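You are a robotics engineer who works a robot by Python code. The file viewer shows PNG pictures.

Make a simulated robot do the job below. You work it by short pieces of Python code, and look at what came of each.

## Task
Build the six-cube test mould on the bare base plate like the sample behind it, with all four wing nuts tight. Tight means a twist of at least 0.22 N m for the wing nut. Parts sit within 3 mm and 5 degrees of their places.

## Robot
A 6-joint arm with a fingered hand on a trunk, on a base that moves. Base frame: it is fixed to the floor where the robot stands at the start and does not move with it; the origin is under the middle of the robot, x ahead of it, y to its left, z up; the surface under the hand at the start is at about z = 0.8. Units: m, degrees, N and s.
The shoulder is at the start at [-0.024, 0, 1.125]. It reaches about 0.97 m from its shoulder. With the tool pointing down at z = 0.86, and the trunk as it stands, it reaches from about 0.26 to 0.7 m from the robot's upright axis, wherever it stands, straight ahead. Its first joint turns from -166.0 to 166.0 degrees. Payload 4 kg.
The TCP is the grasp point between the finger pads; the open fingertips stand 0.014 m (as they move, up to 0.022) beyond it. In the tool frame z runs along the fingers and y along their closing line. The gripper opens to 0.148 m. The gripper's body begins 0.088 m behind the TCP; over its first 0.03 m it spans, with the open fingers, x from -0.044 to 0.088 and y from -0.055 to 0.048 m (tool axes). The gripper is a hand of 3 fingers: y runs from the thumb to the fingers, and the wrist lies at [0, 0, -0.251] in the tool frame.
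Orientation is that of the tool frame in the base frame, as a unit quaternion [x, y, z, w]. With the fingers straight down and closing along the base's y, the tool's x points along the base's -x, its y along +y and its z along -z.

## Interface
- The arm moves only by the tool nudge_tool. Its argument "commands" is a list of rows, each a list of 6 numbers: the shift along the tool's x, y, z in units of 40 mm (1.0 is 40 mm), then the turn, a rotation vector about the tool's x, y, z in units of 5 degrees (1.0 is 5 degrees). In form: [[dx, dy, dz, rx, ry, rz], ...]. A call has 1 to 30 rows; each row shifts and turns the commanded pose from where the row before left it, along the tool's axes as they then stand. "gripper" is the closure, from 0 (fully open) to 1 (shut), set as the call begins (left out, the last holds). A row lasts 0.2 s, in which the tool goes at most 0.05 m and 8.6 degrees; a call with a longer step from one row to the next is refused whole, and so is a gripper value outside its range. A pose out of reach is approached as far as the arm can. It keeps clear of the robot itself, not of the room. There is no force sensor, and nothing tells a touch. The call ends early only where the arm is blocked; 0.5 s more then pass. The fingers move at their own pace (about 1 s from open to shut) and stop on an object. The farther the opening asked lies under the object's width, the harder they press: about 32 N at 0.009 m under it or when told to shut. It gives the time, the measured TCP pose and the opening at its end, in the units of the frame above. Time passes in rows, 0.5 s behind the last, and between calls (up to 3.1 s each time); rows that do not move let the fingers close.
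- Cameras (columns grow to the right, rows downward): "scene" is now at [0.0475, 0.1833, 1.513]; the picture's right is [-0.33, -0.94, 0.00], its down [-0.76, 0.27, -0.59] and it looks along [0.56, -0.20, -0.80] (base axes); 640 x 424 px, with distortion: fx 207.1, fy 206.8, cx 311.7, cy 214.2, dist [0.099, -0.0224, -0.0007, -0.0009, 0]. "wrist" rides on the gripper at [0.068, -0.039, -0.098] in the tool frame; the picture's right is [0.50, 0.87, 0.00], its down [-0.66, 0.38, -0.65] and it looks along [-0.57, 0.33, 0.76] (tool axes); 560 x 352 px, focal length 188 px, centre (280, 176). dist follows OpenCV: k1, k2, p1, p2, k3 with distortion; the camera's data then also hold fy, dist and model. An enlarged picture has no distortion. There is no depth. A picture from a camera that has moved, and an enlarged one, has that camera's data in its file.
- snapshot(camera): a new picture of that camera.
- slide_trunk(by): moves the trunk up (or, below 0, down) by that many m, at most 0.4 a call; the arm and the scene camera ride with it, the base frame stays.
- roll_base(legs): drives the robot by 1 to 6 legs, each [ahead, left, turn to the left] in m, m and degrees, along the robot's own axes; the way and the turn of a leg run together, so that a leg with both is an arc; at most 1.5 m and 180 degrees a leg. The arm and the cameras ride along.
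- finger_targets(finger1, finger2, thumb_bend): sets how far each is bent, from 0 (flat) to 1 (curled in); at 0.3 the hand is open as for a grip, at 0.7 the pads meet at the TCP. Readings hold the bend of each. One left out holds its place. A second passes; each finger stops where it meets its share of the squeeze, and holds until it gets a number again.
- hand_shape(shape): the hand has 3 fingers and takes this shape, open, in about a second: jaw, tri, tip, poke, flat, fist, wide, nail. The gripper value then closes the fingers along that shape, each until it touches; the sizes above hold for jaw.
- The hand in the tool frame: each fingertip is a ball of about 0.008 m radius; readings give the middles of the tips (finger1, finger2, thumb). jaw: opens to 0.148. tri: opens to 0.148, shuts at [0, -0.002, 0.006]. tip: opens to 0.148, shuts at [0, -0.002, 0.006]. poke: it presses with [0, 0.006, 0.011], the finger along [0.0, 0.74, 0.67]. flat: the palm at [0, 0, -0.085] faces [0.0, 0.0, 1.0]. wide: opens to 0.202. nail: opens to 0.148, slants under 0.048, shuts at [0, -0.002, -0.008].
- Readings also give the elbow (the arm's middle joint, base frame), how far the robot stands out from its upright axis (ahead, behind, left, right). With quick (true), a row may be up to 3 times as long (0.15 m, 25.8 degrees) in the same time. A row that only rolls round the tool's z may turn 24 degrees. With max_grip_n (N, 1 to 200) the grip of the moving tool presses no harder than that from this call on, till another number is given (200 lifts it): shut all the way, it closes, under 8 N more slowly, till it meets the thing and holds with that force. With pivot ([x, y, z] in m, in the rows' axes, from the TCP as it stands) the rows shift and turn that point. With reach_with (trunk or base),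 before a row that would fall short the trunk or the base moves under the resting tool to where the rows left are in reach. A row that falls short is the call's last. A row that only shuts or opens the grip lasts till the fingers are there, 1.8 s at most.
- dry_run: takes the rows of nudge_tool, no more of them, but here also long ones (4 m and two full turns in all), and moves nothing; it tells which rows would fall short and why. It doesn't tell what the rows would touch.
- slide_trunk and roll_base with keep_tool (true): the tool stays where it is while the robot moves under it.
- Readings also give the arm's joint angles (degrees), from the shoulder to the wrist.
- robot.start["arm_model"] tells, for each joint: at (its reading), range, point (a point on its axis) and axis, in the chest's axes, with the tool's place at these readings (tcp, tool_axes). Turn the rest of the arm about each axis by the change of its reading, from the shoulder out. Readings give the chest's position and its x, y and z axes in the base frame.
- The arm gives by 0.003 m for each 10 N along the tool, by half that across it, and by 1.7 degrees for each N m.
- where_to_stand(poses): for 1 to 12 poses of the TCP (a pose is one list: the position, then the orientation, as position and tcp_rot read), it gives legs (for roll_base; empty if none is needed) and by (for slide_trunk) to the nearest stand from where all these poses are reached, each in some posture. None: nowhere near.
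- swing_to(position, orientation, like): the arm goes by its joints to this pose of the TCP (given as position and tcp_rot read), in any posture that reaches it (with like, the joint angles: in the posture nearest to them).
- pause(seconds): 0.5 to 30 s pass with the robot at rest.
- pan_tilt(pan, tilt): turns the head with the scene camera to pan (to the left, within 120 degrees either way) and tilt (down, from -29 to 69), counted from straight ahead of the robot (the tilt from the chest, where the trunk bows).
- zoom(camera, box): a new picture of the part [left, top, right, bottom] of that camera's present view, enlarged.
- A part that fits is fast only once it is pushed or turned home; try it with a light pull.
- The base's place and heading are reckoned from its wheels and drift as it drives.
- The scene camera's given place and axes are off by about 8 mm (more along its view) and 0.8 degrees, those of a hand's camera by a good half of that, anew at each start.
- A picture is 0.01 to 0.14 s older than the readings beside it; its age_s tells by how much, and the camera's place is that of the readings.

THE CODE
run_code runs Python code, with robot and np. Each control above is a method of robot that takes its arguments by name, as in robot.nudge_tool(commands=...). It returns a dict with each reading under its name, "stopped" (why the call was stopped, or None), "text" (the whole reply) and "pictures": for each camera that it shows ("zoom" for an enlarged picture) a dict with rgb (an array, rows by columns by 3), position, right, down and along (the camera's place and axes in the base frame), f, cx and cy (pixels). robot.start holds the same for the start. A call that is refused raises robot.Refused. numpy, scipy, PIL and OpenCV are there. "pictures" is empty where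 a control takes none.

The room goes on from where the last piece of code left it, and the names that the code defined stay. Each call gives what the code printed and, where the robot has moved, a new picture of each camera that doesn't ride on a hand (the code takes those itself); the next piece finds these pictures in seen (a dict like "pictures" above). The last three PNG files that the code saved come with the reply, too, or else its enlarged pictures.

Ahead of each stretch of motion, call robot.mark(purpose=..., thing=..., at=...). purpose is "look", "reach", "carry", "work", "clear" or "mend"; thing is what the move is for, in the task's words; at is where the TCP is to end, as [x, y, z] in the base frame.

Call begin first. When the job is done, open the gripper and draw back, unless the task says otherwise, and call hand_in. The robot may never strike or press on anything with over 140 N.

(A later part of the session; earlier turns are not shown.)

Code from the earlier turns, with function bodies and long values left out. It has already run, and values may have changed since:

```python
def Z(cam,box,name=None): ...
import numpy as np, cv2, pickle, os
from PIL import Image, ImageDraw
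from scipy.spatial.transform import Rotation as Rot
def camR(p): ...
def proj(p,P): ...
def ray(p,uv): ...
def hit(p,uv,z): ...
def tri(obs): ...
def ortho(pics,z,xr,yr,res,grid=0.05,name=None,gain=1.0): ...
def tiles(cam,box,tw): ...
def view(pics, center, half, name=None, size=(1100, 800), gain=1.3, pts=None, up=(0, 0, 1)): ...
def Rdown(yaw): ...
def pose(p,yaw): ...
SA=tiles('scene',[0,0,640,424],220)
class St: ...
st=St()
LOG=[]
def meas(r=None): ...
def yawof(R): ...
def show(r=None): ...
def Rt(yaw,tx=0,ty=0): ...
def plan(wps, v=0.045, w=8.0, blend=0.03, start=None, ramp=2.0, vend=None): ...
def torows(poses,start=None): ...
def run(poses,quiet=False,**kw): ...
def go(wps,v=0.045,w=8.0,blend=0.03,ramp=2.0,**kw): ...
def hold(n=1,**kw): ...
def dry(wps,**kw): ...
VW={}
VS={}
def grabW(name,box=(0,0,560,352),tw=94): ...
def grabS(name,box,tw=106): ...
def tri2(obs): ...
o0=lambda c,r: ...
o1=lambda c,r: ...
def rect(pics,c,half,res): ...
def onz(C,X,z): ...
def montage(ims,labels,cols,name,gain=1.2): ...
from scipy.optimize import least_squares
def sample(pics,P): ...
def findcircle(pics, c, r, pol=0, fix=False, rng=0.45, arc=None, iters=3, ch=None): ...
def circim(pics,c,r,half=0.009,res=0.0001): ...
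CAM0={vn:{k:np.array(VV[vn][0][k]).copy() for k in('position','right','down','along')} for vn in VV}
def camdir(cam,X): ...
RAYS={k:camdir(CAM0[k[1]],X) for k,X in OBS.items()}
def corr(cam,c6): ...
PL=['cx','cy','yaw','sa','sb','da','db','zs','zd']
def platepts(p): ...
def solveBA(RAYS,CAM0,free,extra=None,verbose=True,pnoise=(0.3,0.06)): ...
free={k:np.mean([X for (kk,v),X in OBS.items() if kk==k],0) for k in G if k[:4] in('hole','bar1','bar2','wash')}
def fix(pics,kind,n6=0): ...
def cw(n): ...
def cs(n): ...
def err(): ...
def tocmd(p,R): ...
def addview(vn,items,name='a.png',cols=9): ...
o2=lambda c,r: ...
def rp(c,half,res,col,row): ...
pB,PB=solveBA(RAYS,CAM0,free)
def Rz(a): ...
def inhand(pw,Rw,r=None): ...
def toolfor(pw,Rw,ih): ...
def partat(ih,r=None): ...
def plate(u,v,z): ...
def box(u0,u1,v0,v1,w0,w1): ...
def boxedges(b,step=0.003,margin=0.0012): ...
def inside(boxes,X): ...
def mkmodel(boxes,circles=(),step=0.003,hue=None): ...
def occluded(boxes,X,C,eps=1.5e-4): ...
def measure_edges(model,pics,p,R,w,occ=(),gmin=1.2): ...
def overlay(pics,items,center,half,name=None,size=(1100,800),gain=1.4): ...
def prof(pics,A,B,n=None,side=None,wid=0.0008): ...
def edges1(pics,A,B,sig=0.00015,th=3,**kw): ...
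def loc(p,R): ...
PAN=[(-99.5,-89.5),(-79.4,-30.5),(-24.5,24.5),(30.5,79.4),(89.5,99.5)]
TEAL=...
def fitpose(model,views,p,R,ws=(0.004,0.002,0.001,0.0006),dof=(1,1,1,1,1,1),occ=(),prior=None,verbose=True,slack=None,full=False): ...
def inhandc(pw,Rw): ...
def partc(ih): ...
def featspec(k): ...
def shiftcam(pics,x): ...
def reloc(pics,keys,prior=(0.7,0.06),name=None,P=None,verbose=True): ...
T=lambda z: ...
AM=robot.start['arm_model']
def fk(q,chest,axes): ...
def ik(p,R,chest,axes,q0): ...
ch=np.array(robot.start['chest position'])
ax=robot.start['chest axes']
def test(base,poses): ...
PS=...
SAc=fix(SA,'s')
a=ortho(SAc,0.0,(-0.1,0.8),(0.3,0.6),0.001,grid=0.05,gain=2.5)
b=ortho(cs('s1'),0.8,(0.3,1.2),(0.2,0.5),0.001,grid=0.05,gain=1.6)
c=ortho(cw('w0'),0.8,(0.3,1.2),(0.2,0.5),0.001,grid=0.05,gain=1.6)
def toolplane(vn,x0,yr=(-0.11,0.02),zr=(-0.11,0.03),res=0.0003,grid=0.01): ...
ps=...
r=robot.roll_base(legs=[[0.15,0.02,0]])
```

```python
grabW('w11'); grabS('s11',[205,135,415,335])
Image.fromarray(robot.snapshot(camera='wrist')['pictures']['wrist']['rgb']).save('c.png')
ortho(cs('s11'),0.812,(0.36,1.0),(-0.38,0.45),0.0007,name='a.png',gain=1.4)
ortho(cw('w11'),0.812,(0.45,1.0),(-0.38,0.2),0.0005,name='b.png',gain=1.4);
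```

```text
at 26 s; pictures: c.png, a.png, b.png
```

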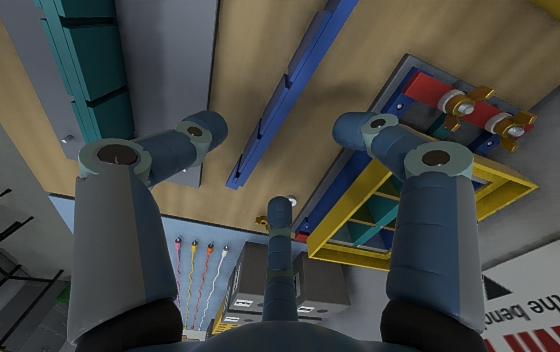

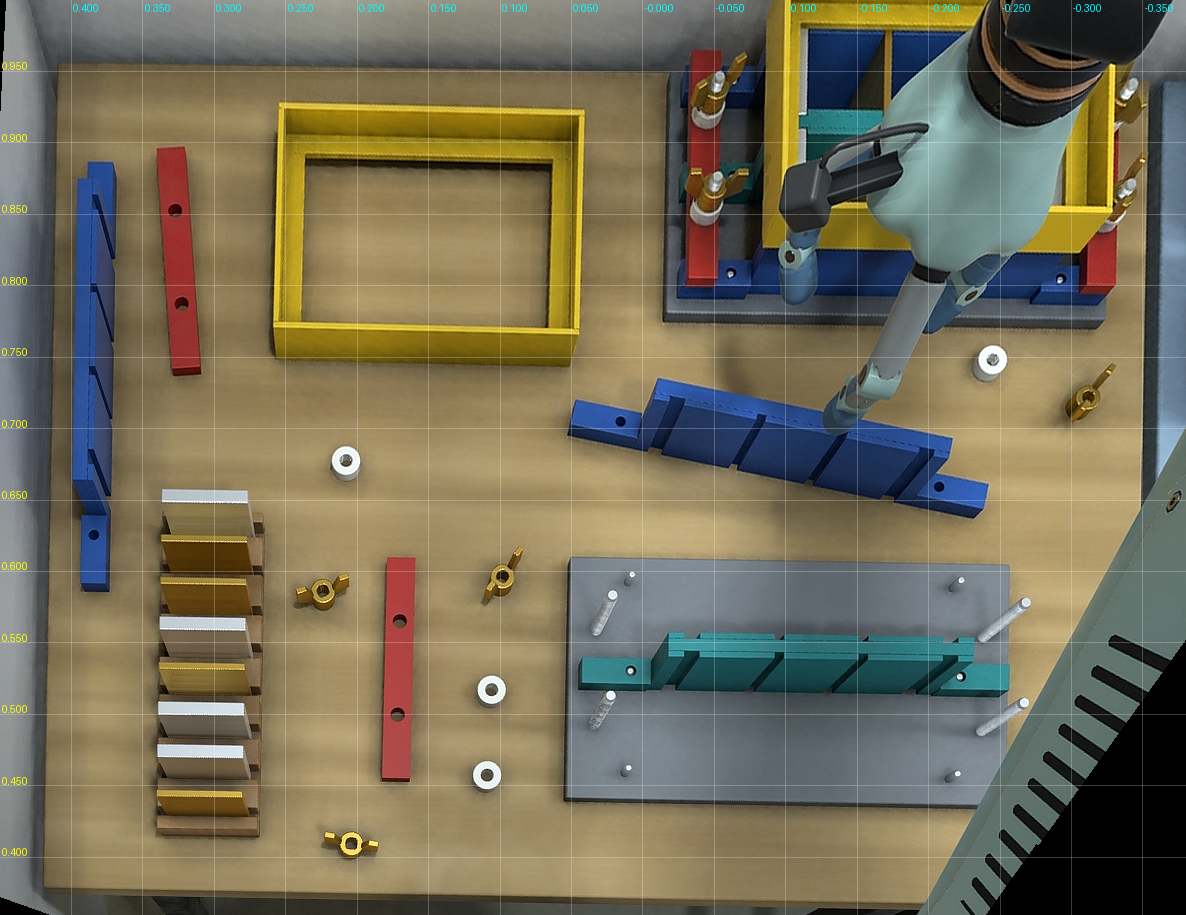

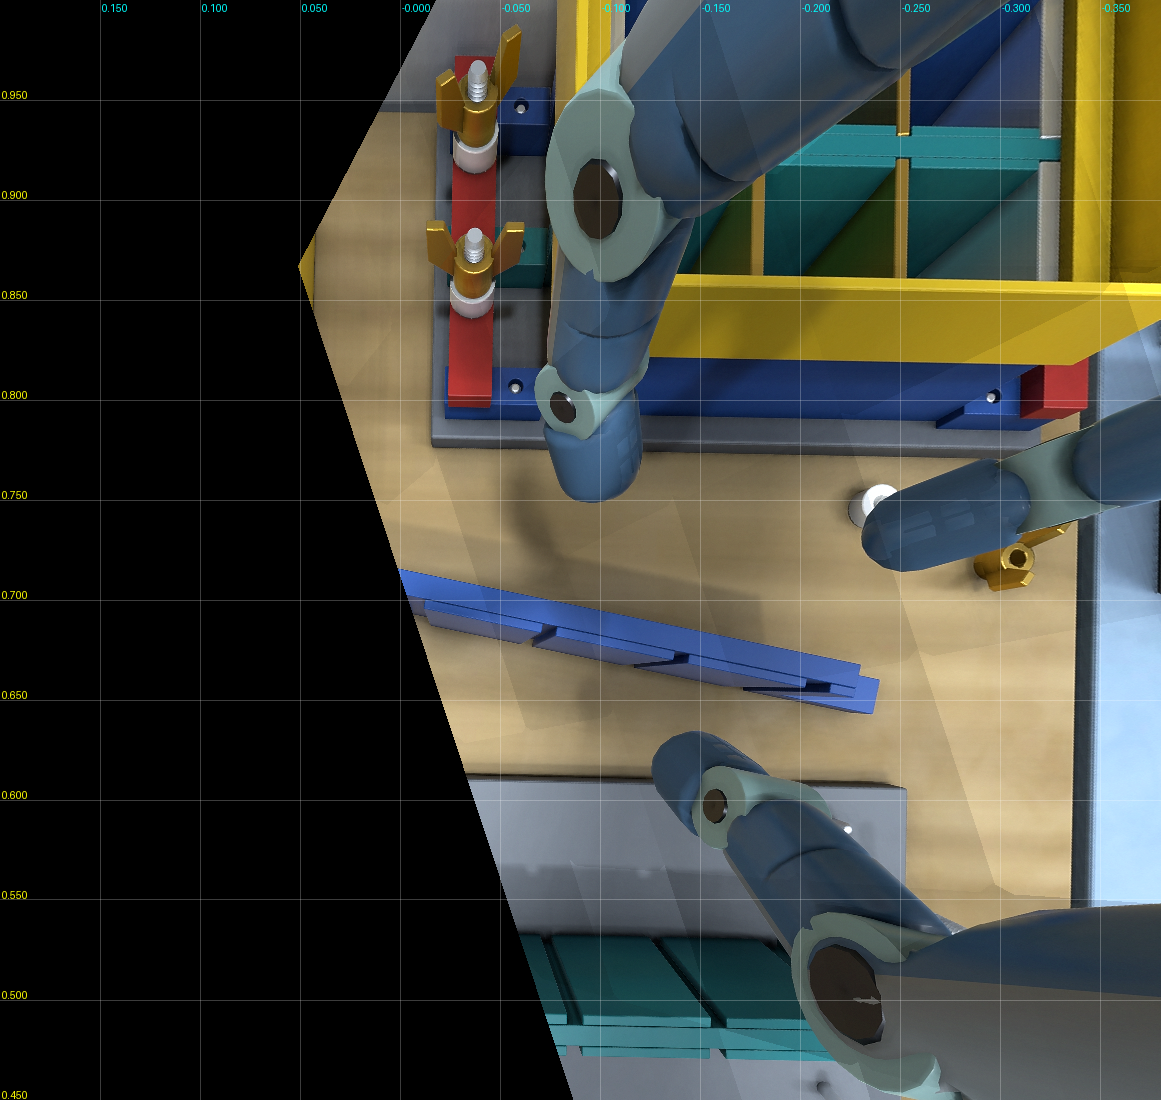

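```python
ortho(cw('w10'),0.821,(0.4,0.8),(-0.35,0.1),0.0005,name='b.png',gain=1.4)
def addview(vn,keys,name='a.png',cols=9,shift=(0,0,0)):
    kind=vn[0]; raw=(VW if kind=='w' else VS)[vn]['pics']; pics=fix(raw,kind)
    CAM0[vn]={k:np.array(raw[0][k]).copy() for k in('position','right','down','along')}
    ims=[];lb=[]
    for k in keys:
        r,pol=featspec(k); X=PB[k]+shift
        if sample(pics,X[None,None]).sum()==0: continue
        best=None
        for dx,dy in[(0,0)]+[(a,b) for a in(-.0015,0,.0015) for b in(-.0015,0,.0015) if (a,b)!=(0,0)]:
            c,rr,e,E=findcircle(pics,X+[dx,dy,0],r,pol,rng=0.6)
            sc=e+abs(rr/r-1)
            if best is None or sc<best[0]: best=(sc,c,rr,e)
            if sc<0.12: break
        sc,c,rr,e=best; good=abs(rr/r-1)<0.13 and e<0.125 and np.linalg.norm(c-X)<0.006
        if good: RAYS[(k,vn)]=camdir(pics[0],c)
        ims.append(circim(pics,c,rr,0.007)); lb.append('%s %s %s'%(k,vn,'ok' if good else 'BAD'))
    if name: montage(ims,lb,cols,name)
    return ims,lb
allk=[k for k in PB if k[0]!='k' and k not in('holeTL','holeTR','dLM','dRM')]
i1,l1=addview('s11',allk,None,shift=(-0.001,0,0)); i2,l2=addview('w4',['dLF','dRM','dRF','studRF','holeAL','holeAR'],None); i3,l3=addview('w10',['dLF','dRN','dRF','studRF','studRN','holeAL','holeAR','wash4'],None); i4,l4=addview('s1',allk,None)
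montage(i1+i2+i3+i4,l1+l2+l3+l4,9,'a.png')
```

```text
at 26 s; pictures: b.png, a.png
```

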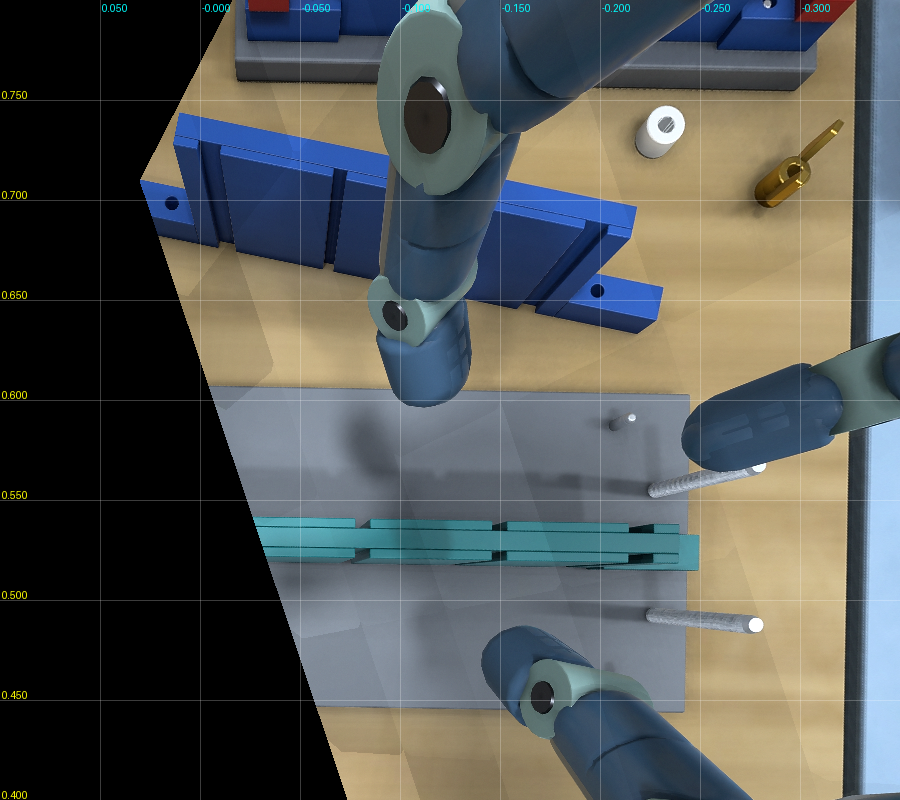

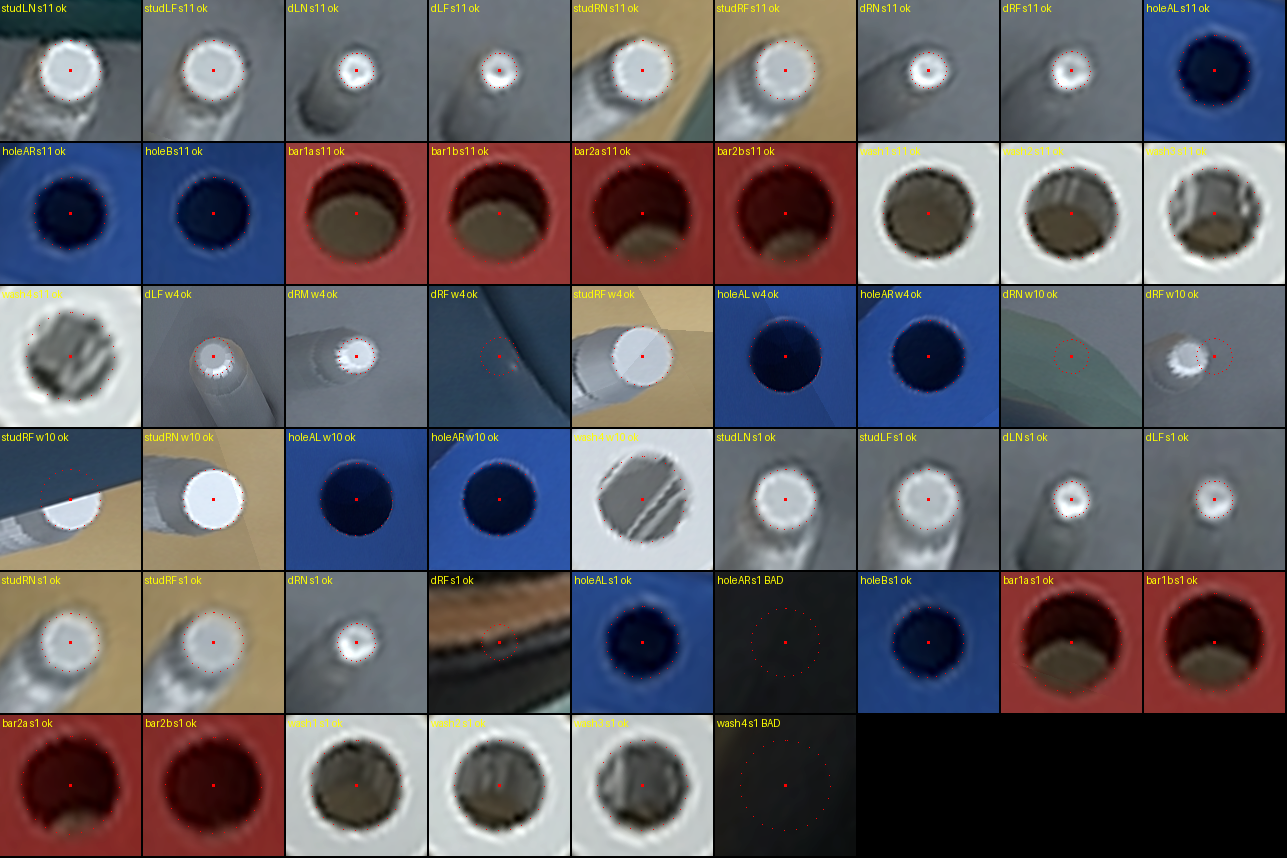

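```python
for k in[('dRF','w4'),('dRN','w10'),('dRF','w10'),('studRF','w10'),('dRF','s1')]: RAYS.pop(k,None)
def solveBA2(RAYS,CAM0,free,p0,moved=('s11',),verbose=True):
    views=sorted({k[1] for k in RAYS}); x0={k:v for k,v in p0.items() if '_' not in k}
    for v in views:
        for i in range(6): x0[v+'_%d'%i]=0
    for n in('Dx','Dy','Dt'): x0.setdefault(n,0)
    names=list(x0)
    def pts(p):
        P=platepts(p)
        for k in free: P[k]=np.array([p[k+'x'],p[k+'y'],p[{'hole':'zh','bar1':'zb','bar2':'zb','wash':'zw'}.get(k[:4],k+'z')]])/1e3
        return P
    keys=list(RAYS); Dm=np.array([RAYS[k] for k in keys]); sg=np.array([(0.12 if v[0]=='w' else 0.15)*(2 if k[0] in'dk' else 1) for k,v in keys])
    def res(x,det=False):
        p=dict(zip(names,x)); P=pts(p); r=[]; cams={}
        for v in views:
            c6=np.array([p[v[0].upper()+'%d'%i] for i in range(6)]); n6=np.array([p[v+'_%d'%i] for i in range(6)])
            r+=list(n6/np.repeat((0.7,0.12) if v[0]=='w' else (0.3,0.02),3)); C,M=corr(CAM0[v],c6+n6)
            if v in moved:
                Q=Rz(p['Dt']); C=Q.apply(C)+[p['Dx']/1e3,p['Dy']/1e3,0]; M=Q.apply(M)
            cams[v]=C,M
        q=np.array([cams[v][1]@(P[k]-cams[v][0]) for k,v in keys]); e=np.cross(q,Dm)*1e3
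        r+=list((e/sg[:,None]).ravel())
        r+=[p['W%d'%i]/(3 if i<3 else 0.35) for i in range(6)]+[p['S%d'%i]/(6 if i<3 else 0.6) for i in range(6)]+[p['Dx']/10,p['Dy']/10,p['Dt']/1,(p['zh']-812)/1.0,(p['sb']-33)/0.1,(p['db']-67)/0.2]
        for a,b,L in(('holeAL','holeAR',2*p['da']),('holeTL','holeTR',2*p['da']),('bar1a','bar1b',2*p['sb']),('bar2a','bar2b',2*p['sb'])): r.append((np.linalg.norm(P[a]-P[b])*1e3-L)/0.05)
        return (p,P,dict(zip(keys,np.linalg.norm(e,axis=1)))) if det else np.array(r)
    s=least_squares(res,np.array([x0[n] for n in names],float),loss='soft_l1',f_scale=2.0)
    p,P,D=res(s.x,True); sd=dict(zip(names,np.sqrt(np.diag(np.linalg.pinv(s.jac.T@s.jac)))))
    print('cost',round(s.cost,1),'n',len(s.fun)); print({n:'%.2f±%.2f'%(p[n],sd[n]) for n in names if n in PL or n[0] in 'WSzD'})
    for v in views: print(v,np.round([p[v+'_%d'%i] for i in range(6)],2))
    print('worst',sorted([(round(float(e),2),k) for k,e in D.items()])[::-1][:6])
    return p,P
pB,PB=solveBA2(RAYS,CAM0,free,pB)
for k in free: print(k,np.round(PB[k],4))
```

```text
cost 12.4 n 427
{'cx': '527.33±0.86', 'cy': '-101.93±0.98', 'yaw': '-0.77±0.23', 'sa': '135.83±0.27', 'sb': '32.97±0.06', 'da': '113.86±0.23', 'db': '66.99±0.13', 'zs': '856.05±0.97', 'zd': '820.72±0.97', 'zh': '811.96±0.96', 'zb': '807.90±1.02', 'zw': '807.91±1.00', 'W0': '-0.79±0.65', 'S0': '-1.55±1.48', 'W1': '1.74±0.89', 'S1': '-5.95±1.03', 'W2': '4.20±0.90', 'S2': '-6.12±1.69', 'W3': '0.12±0.07', 'S3': '-0.50±0.05', 'W4': '0.34±0.17', 'S4': '-0.33±0.14', 'W5': '0.02±0.18', 'S5': '-0.22±0.19', 'Dx': '1.89±0.53', 'Dy': '-0.97±0.78', 'Dt': '0.11±0.03'}
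s0 [ 0.   -0.13 -0.08  0.    0.   -0.  ]
s1 [ 0.02  0.07  0.01 -0.    0.    0.  ]
s11 [ 0.    0.04  0.05 -0.    0.   -0.  ]
s2 [-0.03  0.01 -0.   -0.   -0.    0.  ]
w0 [ 0.06  0.18 -0.07  0.01 -0.02  0.  ]
w1 [ 0.06 -0.61  0.36  0.1  -0.01  0.03]
w10 [-0.21 -0.02  0.16 -0.09  0.   -0.06]
w2 [ 0.12 -0.01  0.03  0.01  0.02  0.01]
w4 [-0.08  0.53 -0.27 -0.    0.04  0.02]
worst [(0.2, ('dLM', 'w2')), (0.18, ('dRM', 'w4')), (0.18, ('dLM', 'w1')), (0.17, ('dLN', 'w1')), (0.17, ('dLF', 's0')), (0.16, ('dRF', 'w1'))]
holeAL [0.7075 0.0172 0.812 ]
holeAR [ 0.6628 -0.2061  0.812 ]
holeTL [0.4113 0.0658 0.812 ]
holeTR [ 0.4044 -0.1618  0.812 ]
holeB [0.6266 0.386  0.812 ]
bar1a [0.5032 0.1723 0.8079]
bar1b [0.5691 0.171  0.8079]
bar2a [0.792  0.3258 0.8079]
bar2b [0.8577 0.3307 0.8079]
wash1 [0.4608 0.109  0.8079]
wash2 [0.5212 0.1061 0.8079]
wash3 [0.6822 0.2095 0.8079]
wash4 [ 0.755  -0.2458  0.8079]
kT1 [ 0.4129 -0.1482  0.8495]
kT2 [ 0.3972 -0.1476  0.8495]
at 26 s; pictures: none, as the robot has not moved
```

```python
CAL={'w':np.array([pB['W%d'%i] for i in range(6)]),'s':np.array([pB['S%d'%i] for i in range(6)])}
st.D=(Rz(pB['Dt']),np.array([pB['Dx'],pB['Dy'],0])/1e3); ID=(Rz(0),np.zeros(3))
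for V in(VW,VS):
    for n in V: V[n]['D']=st.D if n in('w11','s11') else ID
def fixD(v,kind):
    C,M=corr(v['pics'][0],CAL[kind]); Q,t=v['D']; C=Q.apply(C)+t; M=Q.apply(M)
    return [dict(p,position=C,right=M[0],down=M[1],along=M[2]) for p in v['pics']]
def cw(n): return fixD(VW[n],'w')
def cs(n): return fixD(VS[n],'s')
def rd(): return {k:v for k,v in st.r.items() if k!='pictures'}
def grabW(name,box=(0,0,560,352),tw=94):
    VW[name]={'pics':tiles('wrist',list(box),tw),'r':rd(),'D':st.D,'cmd':(st.cp.copy(),st.cR)}; return cw(name)
def grabS(name,box,tw=106):
    VS[name]={'pics':tiles('scene',list(box),tw),'r':rd(),'D':st.D,'cmd':(st.cp.copy(),st.cR)}; return cs(name)
def meas(r=None,D=None):
    r=r or st.r; Q,t=D or st.D
    return Q.apply(np.array(r['position']))+t,Q*Rot.from_quat(r['tcp_rot'])
a0=(PB['holeAL']+PB['holeAR'])/2; d=PB['holeAL']-PB['holeAR']; ay=np.degrees(np.arctan2(-d[0],d[1])); a0[2]=0.8; print(a0,ay)
L=loc(a0,Rz(ay))
f=lambda e,o:[(round(float(t*1e3+o),1),int(g)) for t,g in e]
for vn,pics,sg in(('s11',cs('s11'),0.0003),('s0',cs('s0'),0.0004),('w10',cw('w10'),0.0002),('w11',cw('w11'),0.00015)):
    print(vn,'across',f(edges1(pics,L(-14,54,50),L(14,54,50),sg,th=2,wid=0.004),-14))
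    print(vn,'along',f(edges1(pics,L(-7,-105,50),L(-7,105,50),sg,th=5,wid=0.0005),-105))
    print(vn,'foot',f(edges1(pics,L(-14,-135,12),L(14,-135,12),sg,th=2,wid=0.004),-14))
print(meas()[0],yawof(meas()[1]))
fitpose(TEAL,[cs('s11')],plate(0,0,0.81),Rz(pB['yaw']),dof=(1,1,0,0,0,1),ws=(0.002,0.001,0.0006));
fitpose(TEAL,[cs('s10')],plate(0,0,0.81),Rz(pB['yaw']),dof=(1,1,0,0,0,1),ws=(0.002,0.001,0.0006));
fitpose(TEAL,[cw('w10')],plate(0,0,0.81),Rz(pB['yaw']),ws=(0.002,0.001,0.0006));
fitpose(TEAL,[cw('w11')],plate(0,0,0.81),Rz(pB['yaw']),ws=(0.002,0.001,0.0006));
```

```text
[ 0.68516434 -0.09443078  0.8       ] -11.314482268485929
s11 across [(-10.5, 2), (-9.1, 12), (-7.8, 4), (-5.8, 3), (-4.3, 3), (4.9, 12)]
s11 along [(-100.6, 10), (-99.7, 30), (-98.7, 10), (-90.5, 6), (-89.4, 29), (-88.1, 5), (-80.5, 5), (-79.4, 20), (-30.5, 18), (-27.8, 9), (-16.3, 7), (23.4, 6), (24.4, 30), (30.6, 31), (31.6, 6), (79.4, 18), (89.4, 23), (99.6, 16), (101.0, 9), (101.9, 28), (103.3, 5)]
s11 foot [(-10.3, 2), (-9.0, 24), (-7.7, 6), (7.7, 8), (8.9, 25), (10.0, 9)]
s0 across [(-10.5, 2), (-8.8, 23), (-7.3, 6), (-4.3, 2), (5.2, 22)]
s0 along [(-99.6, 35), (-89.4, 33), (-87.9, 5), (-79.3, 29), (-30.4, 31), (-24.4, 32), (24.4, 31), (30.4, 36), (79.2, 29), (89.2, 26), (99.3, 18), (100.5, 30)]
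s0 foot [(-11.0, 2), (-9.2, 25), (-7.6, 4), (8.9, 28), (10.2, 10)]
w10 across [(-8.7, 23), (-8.2, 10), (-5.0, 16), (-4.6, 19), (-4.2, 7), (5.1, 30)]
w10 along [(-99.2, 40), (-88.9, 28), (-87.3, 5), (-78.9, 34), (-40.0, 14), (-17.4, 8), (-8.7, 9), (4.1, 8), (7.6, 20), (24.9, 32), (30.7, 34), (79.8, 30), (89.1, 11), (89.8, 25), (100.2, 38)]
w10 foot [(-9.1, 29), (-8.5, 10), (8.6, 33)]
w11 across [(-9.8, 11), (-9.5, 14), (-9.1, 4), (-6.1, 22), (-5.6, 27), (-5.2, 2), (4.1, 25)]
w11 along [(-98.9, 7), (-88.5, 27), (-78.5, 23), (-29.6, 25), (-23.5, 22), (25.4, 26), (31.4, 25), (80.3, 16), (87.4, 22)]
w11 foot [(-12.0, 2), (-11.6, 24), (-9.9, 26), (-4.6, 6), (-4.1, 6), (-3.5, 10), (0.5, 13), (1.3, 12), (7.3, 7), (7.7, 14), (12.8, 8), (13.1, 22), (13.5, 5)]
[ 0.68588472 -0.09720292  0.9192    ] -101.65317817880025
fit pos [ 526.89 -102.    810.  ] rpy [ 0.    0.   -0.72] ['540 pts med 0.11'] sd [0.04 0.06 0.03] off []
fit pos [ 526.98 -102.03  810.  ] rpy [ 0.    0.   -0.75] ['504 pts med 0.14'] sd [0.06 0.06 0.04] off []
fit pos [ 528.13 -103.63  806.98] rpy [-1.19 -1.04 -0.97] ['255 pts med 0.15'] sd [0.13 0.54 0.75 0.35 0.13 0.06] off []
fit pos [ 525.59 -101.11  809.51] rpy [-0.2   0.02 -0.76] ['185 pts med 0.05'] sd [0.27 0.2  0.33 0.13 0.16 0.13] off []
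at 26 s; pictures: none, as the robot has not moved
```

```python
BLUE=mkmodel([box(-5,5,-99.5,99.5,0,49.9)]+[box(-8.9,-4.9,a,b,0,49.9) for a,b in PAN]+[box(-8.9,8.9,99.4,147.4,0,12),box(-8.9,8.9,-147.4,-99.4,0,12)],[(0,113.8,12,3.6),(0,-113.8,12,3.6)],hue='blue')
fitpose(BLUE,[cs('s11')],a0,Rz(ay),dof=(1,1,0,0,0,1),ws=(0.002,0.001,0.0006))
pa,Ra=fitpose(BLUE,[cw('w11')],a0,Rz(ay),ws=(0.002,0.001,0.0006),prior=[2,2,2,.15,.15,.15])
pm,Rm=meas(); st.cp=pm-(pa-a0); st.cR=Rt(-101.4-0.23+0.11); print(st.cp)
def act(r):
    st.r=r; LOG.append((st.cp.copy(),st.cR,rd())); show(); return r
R=Rt(-90+ay); p=L(-1.2,0,42)
robot.mark(purpose="reach",thing="blue side wall",at=list(map(float,p)))
go([(p+[0,0,0.04],R),(p,R)],v=0.03,gripper=0.6)
grabW('w12',(150,0,450,260))
pa,Ra=fitpose(BLUE,[cw('w12')],a0,Rz(ay),ws=(0.002,0.001,0.0006),prior=[2,2,2,.15,.15,.15]); print('actual-cmd',np.round((meas()[0]-(pa-a0)-st.cp)*1e3,2))
act(robot.finger_targets(finger1=0.59,finger2=0.59,thumb_bend=0.73))
hold(4)
grabW('w13',(150,0,450,260))
pa,Ra=fitpose(BLUE,[cw('w13')],a0,Rz(ay),ws=(0.004,0.002,0.001,0.0006))
overlay(cw('w13'),[(BLUE,pa,Ra)],pa+[0,0,0.04],0.07,'b.png');
```

```text
fit pos [685.2  -94.44 800.  ] rpy [  0.     0.   -11.34] ['507 pts med 0.11'] sd [0.05 0.06 0.03] off []
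fit pos [684.41 -93.56 799.86] rpy [ -0.05   0.05 -11.45] ['144 pts med 0.04'] sd [0.1  0.24 0.38 0.13 0.13 0.05] off []
[ 0.68663634 -0.09807375  0.91933845]
t 27.4 stop=None pos [ 0.6842 -0.0936  0.8423] yaw -101.65 zax [-0.0013  0.0015 -1.    ] open 0.0595
   meas-cmd mm [0.2 0.6 0.3] deg [ 0.09  0.07 -0.34] bend [0.54, 0.54, 0.54] tips [[0.0329, 0.0197, 0.0061], [-0.0321, 0.0191, 0.0063], [-0.0006, -0.0375, 0.0056]]
   q [11.3, 43.5, 0.0, 88.7, 2.2, 40.4, -1.5] chest [0.0954, 0.0205, 1.1286] base [0.1499, 0.0222, -0.1]
fit pos [686.78 -93.04 799.24] rpy [ -0.05   0.03 -11.37] ['156 pts med 0.07'] sd [0.09 0.26 0.24 0.11 0.11 0.06] off []
actual-cmd [-1.43 -0.81  1.06]
t 28.7 stop=None pos [ 0.6828 -0.0928  0.8439] yaw -101.49 zax [-0.0013  0.0015 -1.    ] open 0.0195
   meas-cmd mm [-1.2  1.4  1.9] deg [ 0.09  0.07 -0.18] bend [0.56, 0.56, 0.7] tips [[0.0242, 0.022, 0.0067], [-0.0253, 0.0218, 0.0072], [0.0001, -0.0022, 0.0042]]
   q [11.3, 43.3, 0.0, 88.9, 2.3, 40.4, -1.6] chest [0.0967, 0.0208, 1.1299] base [0.1499, 0.0222, -0.1]
t 29.6 stop=None pos [ 0.6829 -0.0932  0.843 ] yaw -101.49 zax [ 0.  0. -1.] open 0.0191
   meas-cmd mm [-1.1  1.   1. ] deg [ 0.    0.   -0.18] bend [0.57, 0.57, 0.72] tips [[0.0246, 0.0183, 0.0068], [-0.0244, 0.0202, 0.0079], [0.0001, -0.0038, 0.0044]]
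   q [11.4, 43.4, 0.0, 88.9, 2.3, 40.3, -1.6] chest [0.0969, 0.0207, 1.1299] base [0.1499, 0.0222, -0.1]
fit pos [686.15 -93.4  804.91] rpy [ 3.25 -3.45 -9.85] ['130 pts med 0.04'] sd [0.12 0.22 0.44 0.22 0.23 0.09] off []
at 30 s; pictures: scene, b.png
```

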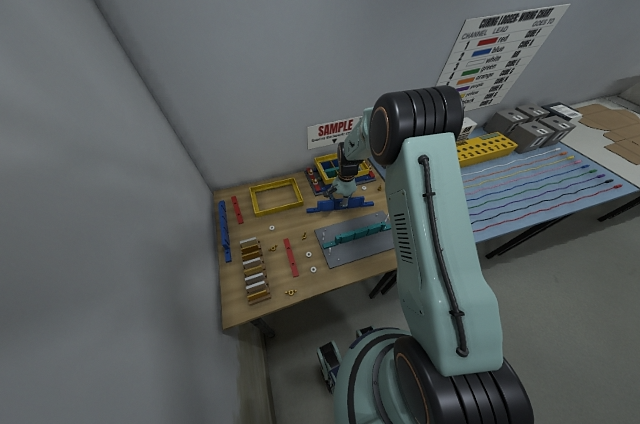

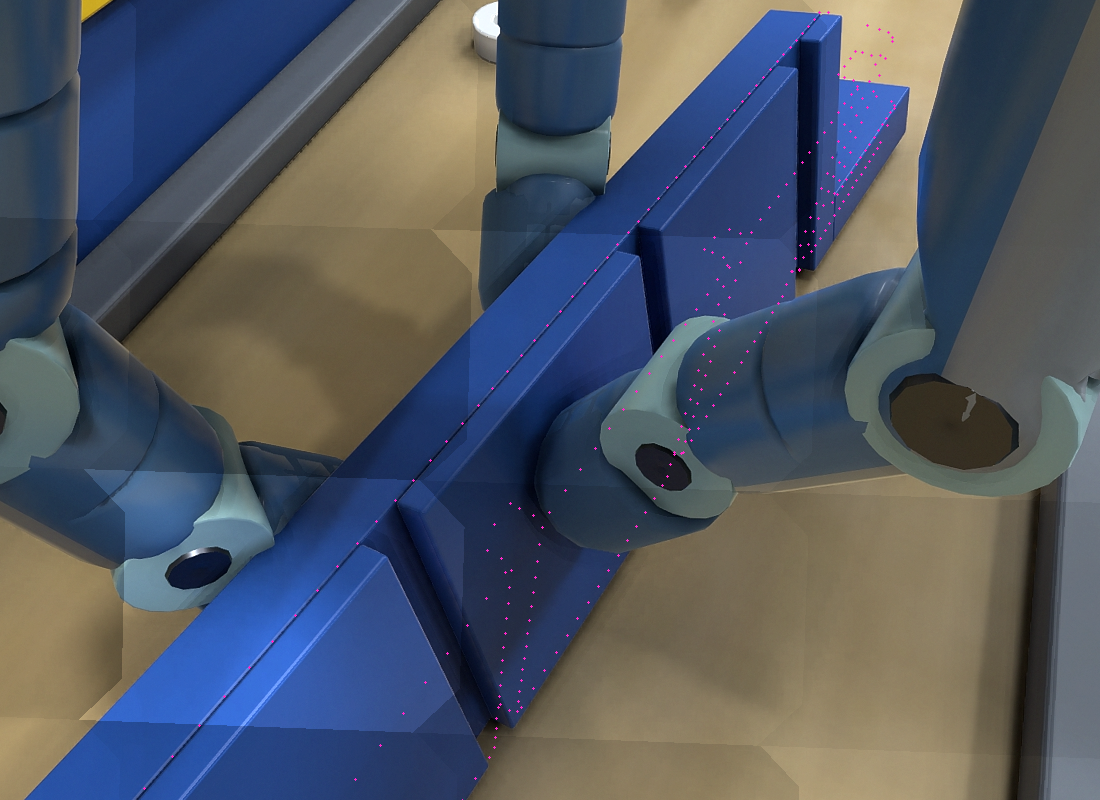

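```python
grabS('s13',[285,170,400,240])
def score(model,views,p,R,w=0.0008,offs=None):
    s=0
    for k,v in enumerate(views):
        pp=p+(offs[k] if offs is not None else 0)
        i,n,Y,sg=measure_edges(model,v,pp,R,w)
        if len(i): s+=(np.abs(((pp+R.apply(model['X'][i])-Y)*n).sum(1))<1.5*sg).sum()
    return s
best=[]
for tl in(5,10,15,20):
    R0=Rz(ay)*Rot.from_euler('y',tl,degrees=True); piv=np.array([0.009,0,0]); p0=a0+Rz(ay).apply(piv)-R0.apply(piv)
    p1,R1=fitpose(BLUE,[cs('s13')],p0,R0,ws=(0.004,0.003,0.002,0.001,0.0006),prior=[3,3,1,9,9,9],verbose=False)
    best.append((score(BLUE,[cs('s13')],p1,R1),p1,R1)); print(tl,best[-1][0],np.round(p1*1e3,1),np.round((Rz(ay).inv()*R1).as_euler('xyz',degrees=True),1))
_,pa,Ra=max(best,key=lambda x:x[0])
pa,Ra,off=fitpose(BLUE,[cw('w13'),cs('s13')],pa,Ra,slack=[1,0],ws=(0.003,0.002,0.002,0.001,0.0006),full=True)
overlay(cw('w13'),[(BLUE,pa+off[0],Ra)],pa+[0,0,0.04],0.07,'b.png');overlay(cs('s13'),[(BLUE,pa,Ra)],pa+[0,0,0.04],0.17,'a.png');
```

```text
5 421 [685.9 -94.6 801.6] [-0.1 11.  -0.1]
10 425 [685.6 -94.5 801.9] [-0. 11. -0.]
15 427 [685.4 -94.3 802.2] [ 0. 11.  0.]
20 170 [682.3 -93.6 804.2] [ 0.7 24.7  0.7]
fit pos [685.65 -94.54 801.62] rpy [ -0.06  11.41 -11.4 ] ['274 pts med 0.06', '465 pts med 0.12'] sd [0.28 0.19 0.4  0.05 0.1  0.03] off [[-0.05, 2.0, -1.17]]
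at 30 s; pictures: b.png, a.png
```

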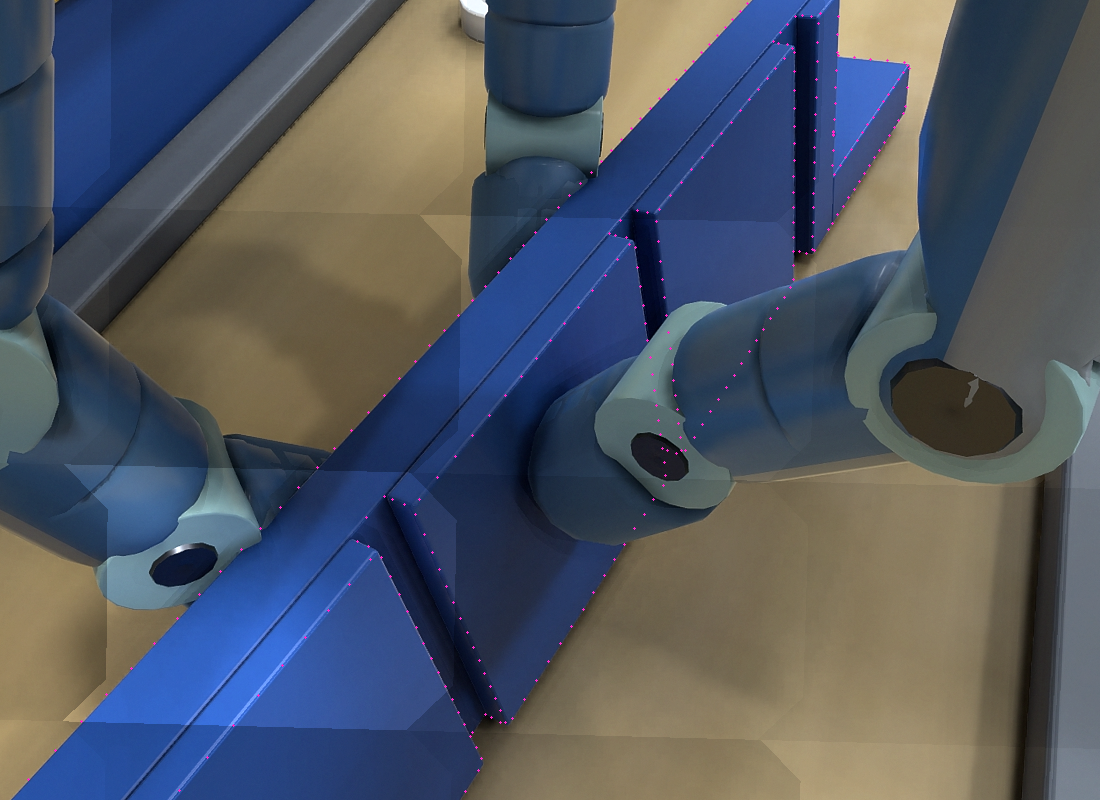

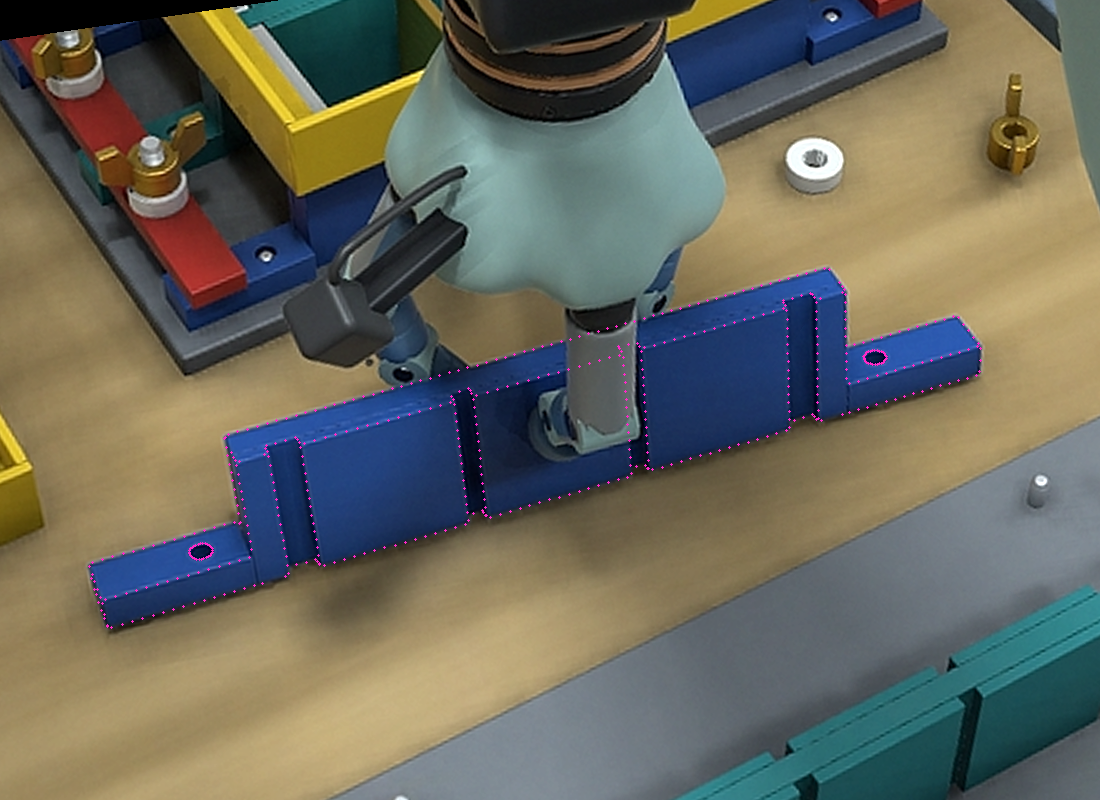

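```python
def track(model,ih,wn,sbox,wbox=(120,0,480,270),show_=True,dofprior=None,keys=None):
    W=grabW('w'+wn,wbox); S=grabS('s'+wn,sbox)
    if keys: S=reloc(S,keys)
    p,R=partc(ih); pm,Rm=meas()
    p1,R1=fitpose(model,[W],p+(pm-st.cp),R,ws=(0.005,0.004,0.003,0.002,0.002,0.001,0.0006),verbose=False)
    p1,R1,off=fitpose(model,[W,S],p1,R1,slack=[1.2,0],ws=(0.003,0.002,0.001,0.0006,0.0004),full=True)
    print('vs predicted mm',np.round((p1-p)*1e3,2),'deg',np.round(np.degrees((R1*R.inv()).as_rotvec()),2))
    if show_:
        overlay(W,[(model,p1+off[0],R1)],p1+[0,0,0.04],0.1,'b.png',size=(800,600));overlay(S,[(model,p1,R1)],p1+[0,0,0.03],0.17,'a.png')
    return p1,R1
ih=inhandc(pa,Ra)
robot.mark(purpose="carry",thing="blue side wall",at=[0.46,-0.10,0.852])
go([(st.cp+[0,0,0.015],st.cR)],v=0.01,ramp=1)
pa,Ra=track(BLUE,ih,'14',[285,165,400,235])
```

```text
t 30.7 stop=None pos [ 0.6836 -0.0931  0.8564] yaw -101.49 zax [-0.0015 -0.0013 -1.    ] open 0.0195
   meas-cmd mm [-0.4  1.1 -0.6] deg [-0.07  0.09 -0.18] bend [0.57, 0.57, 0.72] tips [[0.0246, 0.0183, 0.0068], [-0.0247, 0.0191, 0.0074], [-0.0001, -0.0049, 0.0046]]
   q [11.4, 41.9, 0.0, 89.0, 2.2, 41.8, -1.5] chest [0.0968, 0.0199, 1.1287] base [0.1499, 0.0222, -0.1]
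fit pos [686.58 -95.05 814.99] rpy [ -0.5    9.93 -11.64] ['264 pts med 0.06', '486 pts med 0.14'] sd [0.3  0.19 0.41 0.05 0.11 0.03] off [[0.64, 1.31, 0.29]]
vs predicted mm [ 0.93 -0.5  -1.63] deg [-0.73 -1.36 -0.16]
at 31 s; pictures: scene, b.png, a.png
```

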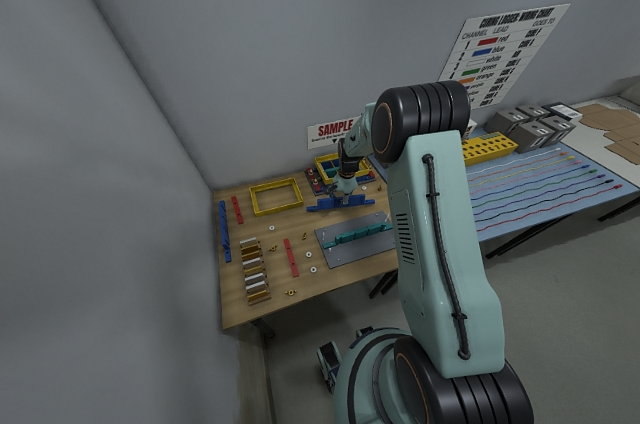

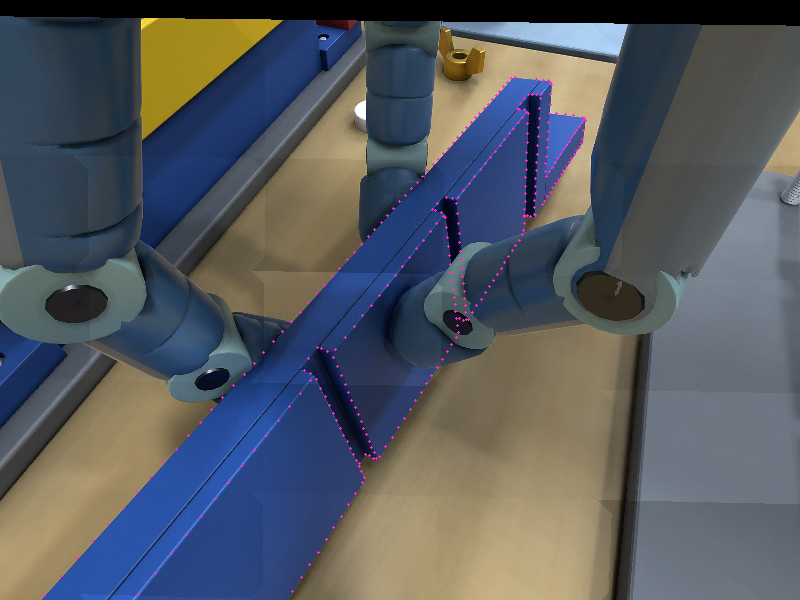

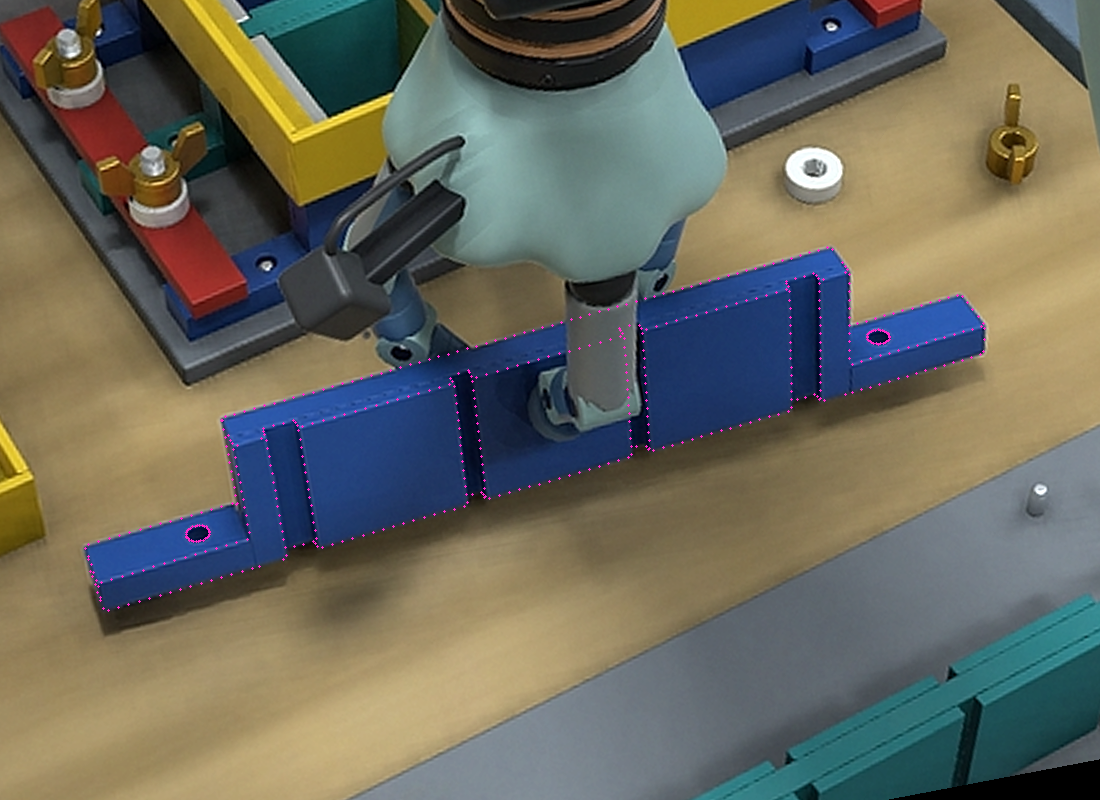

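```python
ih=inhandc(pa,Ra); PY=pB['yaw']
T=lambda z: toolfor(plate(-0.067,0,z),Rz(PY-180),ih)
wps=[(st.cp+[0,0,0.065],st.cR),toolfor((0.64,-0.096,0.895),Rz(-45),ih),toolfor((0.55,-0.098,0.895),Rz(-120),ih),toolfor(plate(-0.067,0,0.89),Rz(PY-180),ih),T(0.827)]
ps=plan(wps,v=0.03,w=8.2,blend=0.02); print(len(ps))
ch=np.array(st.r['chest position']);ax=st.r['chest axes']; q=st.r['joint angles']
def qpath(ps,step=3):
    q=st.r['joint angles']; Q,t=st.D; out=[]
    for p,R in ps[::step]+[ps[-1]]:
        q,e=ik(Q.inv().apply(p-t),Q.inv()*R,np.array(st.r['chest position']),st.r['chest axes'],q); out.append(np.r_[q,e])
    return np.array(out)
np.set_printoptions(suppress=True,linewidth=160)
print(np.round(qpath(ps)))
```

```text
27
[[ 11.  41.   0.  89.   2.  42.  -2.   0.]
 [ 11.  32.   0.  94.   1.  44.   8.   0.]
 [ 10.  25.   0. 107.  -7.  33.  38.   0.]
 [  9.  23.   0. 111. -13.  34.  69.   0.]
 [  8.  22.   0. 113. -15.  37.  94.   0.]
 [  9.  21.   0. 114. -13.  40. 116.   0.]
 [ 11.  20.   0. 117. -10.  42. 136.   0.]
 [ 14.  18.   0. 121.  -5.  42. 153.   0.]
 [ 17.  21.   0. 124.  -2.  36. 165.   0.]
 [ 17.  25.   0. 125.  -2.  32. 165.   0.]]
at 31 s; pictures: none, as the robot has not moved
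```

```python
run(ps)
pa,Ra=track(BLUE,ih,'15',[295,195,415,285],keys=['studLN','studLF','dLF','wash1','wash2','bar1a','bar1b'])
def holes(p,R,l,r):
    hs=[p+R.apply([0,s*0.1138,0]) for s in(1,-1)]; hs.sort(key=lambda h:-h[1])
    print('hole-pin mm',np.round((hs[0]-PB[l])*1e3,2),np.round((hs[1]-PB[r])*1e3,2))
holes(pa,Ra,'dLN','dRN')
```

```text
t 37.1 stop=None pos [ 0.4708 -0.1002  0.869 ] yaw 89.48 zax [-0.1719 -0.0108 -0.9851] open 0.0195
   meas-cmd mm [0.5 0.9 1.1] deg [-0.25 -0.04  0.06] bend [0.57, 0.57, 0.72] tips [[0.0253, 0.018, 0.0067], [-0.0247, 0.0191, 0.0074], [-0.0005, -0.0052, 0.0056]]
   q [16.8, 25.4, 0.0, 124.7, -2.5, 32.0, 165.7] chest [0.0966, 0.0199, 1.1287] base [0.15, 0.0222, -0.1]
Traceback (most recent call last):
  File "code43", line 3, in <module>
    pa,Ra=track(BLUE,ih,'15',[295,195,415,285],keys=['studLN','studLF','dLF','wash1','wash2','bar1a','bar1b'])
          ~~~~~^^^^^^^^^^^^^^^^^^^^^^^^^^^^^^^^^^^^^^^^^^^^^^^^^^^^^^^^^^^^^^^^^^^^^^^^^^^^^^^^^^^^^^^^^^^^^^^
  File "code41", line 4, in track
    if keys: S=reloc(S,keys)
               ~~~~~^^^^^^^^
  File "code29", line 11, in reloc
    ims.append(circim(pics,c,rr,0.007)); lb.append('%s %s'%(k,'ok' if good else 'BAD'))
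               ~~~~~~^^^^^^^^^^^^^^^^^
  File "code13", line 42, in circim
    for a in np.arange(0,6.28,0.26): im[int(round(n-r/res*np.cos(a))),int(round(n-r/res*np.sin(a)))]=(255,0,0)
                                     ~~^^^^^^^^^^^^^^^^^^^^^^^^^^^^^^^^^^^^^^^^^^^^^^^^^^^^^^^^^^^^^
IndexError: index -127803 is out of bounds for axis 0 with size 141
at 37 s; pictures: scene, 754_zoom.png, 755_zoom.png, 756_zoom.png
```

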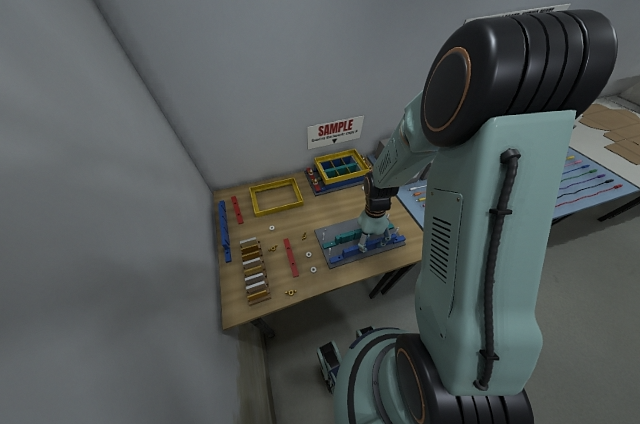

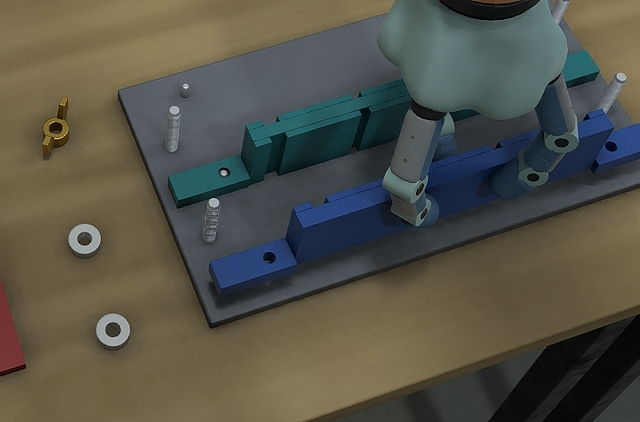

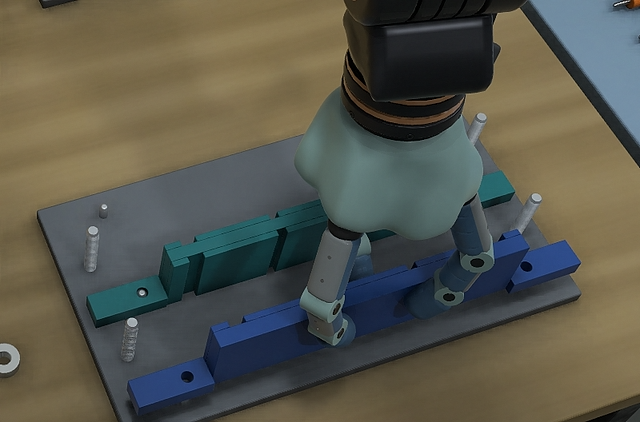

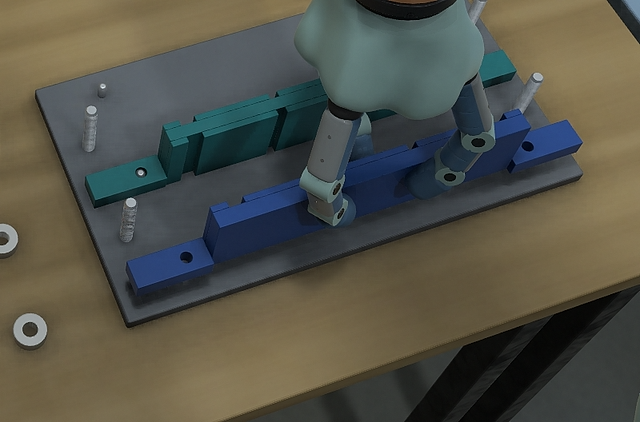

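```python
def findfeat(pics,X,r,pol,rng=0.7):
    A=np.radians(np.arange(0,360,20.0)); X=np.array(X,float)
    ring=lambda c,k: sample(pics,(c+k*r*np.c_[np.cos(A),np.sin(A),0*A])[None])[0].astype(float).mean(1)
    if (ring(X,2.0)==0).any(): return None
    try: c,rr,e,E=findcircle(pics,X,r,pol,rng=rng)
    except Exception: return None
    if abs(rr/r-1)>0.15 or e>0.13 or np.linalg.norm(c-X)>0.004: return None
    con=pol*(ring(c,0.65)-ring(c,1.4))
    if np.percentile(con,35)<8: return None
    return c,rr,e
def reloc(pics,keys,prior=(0.7,0.06),P=None,verbose=True):
    P=P or PB; obs=[]
    for k in keys:
        o=findfeat(pics,P[k],*featspec(k))
        if o: obs.append((k,camdir(pics[0],o[0]),np.round((o[0]-P[k])[:2]*1e3,2)))
    def res(x):
        q=shiftcam(pics[:1],x)[0]; r=[np.cross(camR(q)@(P[k]-q['position']),d)*1e3/(0.25 if k[0]=='d' else 0.12) for k,d,_ in obs]
        return np.r_[np.concatenate(r) if r else [],x/np.repeat(prior,3)]
    s=least_squares(res,np.zeros(6),loss='soft_l1',f_scale=2)
    if verbose: print('reloc',np.round(s.x,2),'cost %.1f'%s.cost,{k:o.tolist() for k,d,o in obs})
    return shiftcam(pics,s.x)
def holes(p,R,l,r):
    hs=[p+R.apply([0,s*0.1138,0]) for s in(1,-1)]; hs.sort(key=lambda h:-h[1])
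    print('hole-pin mm',np.round((hs[0]-PB[l])*1e3,2),np.round((hs[1]-PB[r])*1e3,2))
KEYS=['studLN','studLF','studRN','studRF','dLF','wash1','wash2']
pa,Ra=track(BLUE,ih,'15',[295,195,415,285],keys=KEYS)
holes(pa,Ra,'dLN','dRN')
```

```text
reloc [-0.15 -0.07  0.05  0.   -0.    0.01] cost 0.6 {'studLN': [0.09, 0.0], 'studLF': [0.04, 0.07], 'studRN': [0.05, -0.0], 'studRF': [0.03, 0.02], 'dLF': [-0.14, -0.09], 'wash1': [0.13, -0.02], 'wash2': [0.06, -0.0]}
fit pos [ 459.39 -101.02  826.43] rpy [  0.    -1.23 179.47] ['281 pts med 0.09', '291 pts med 0.10'] sd [0.19 0.22 0.47 0.04 0.09 0.02] off [[0.34, 0.06, -0.12]]
vs predicted mm [-0.94  0.01 -0.57] deg [0.01 1.23 0.24]
hole-pin mm [-1.43 -0.04  5.71] [-0.47  0.06  5.72]
at 37 s; pictures: b.png, a.png
```

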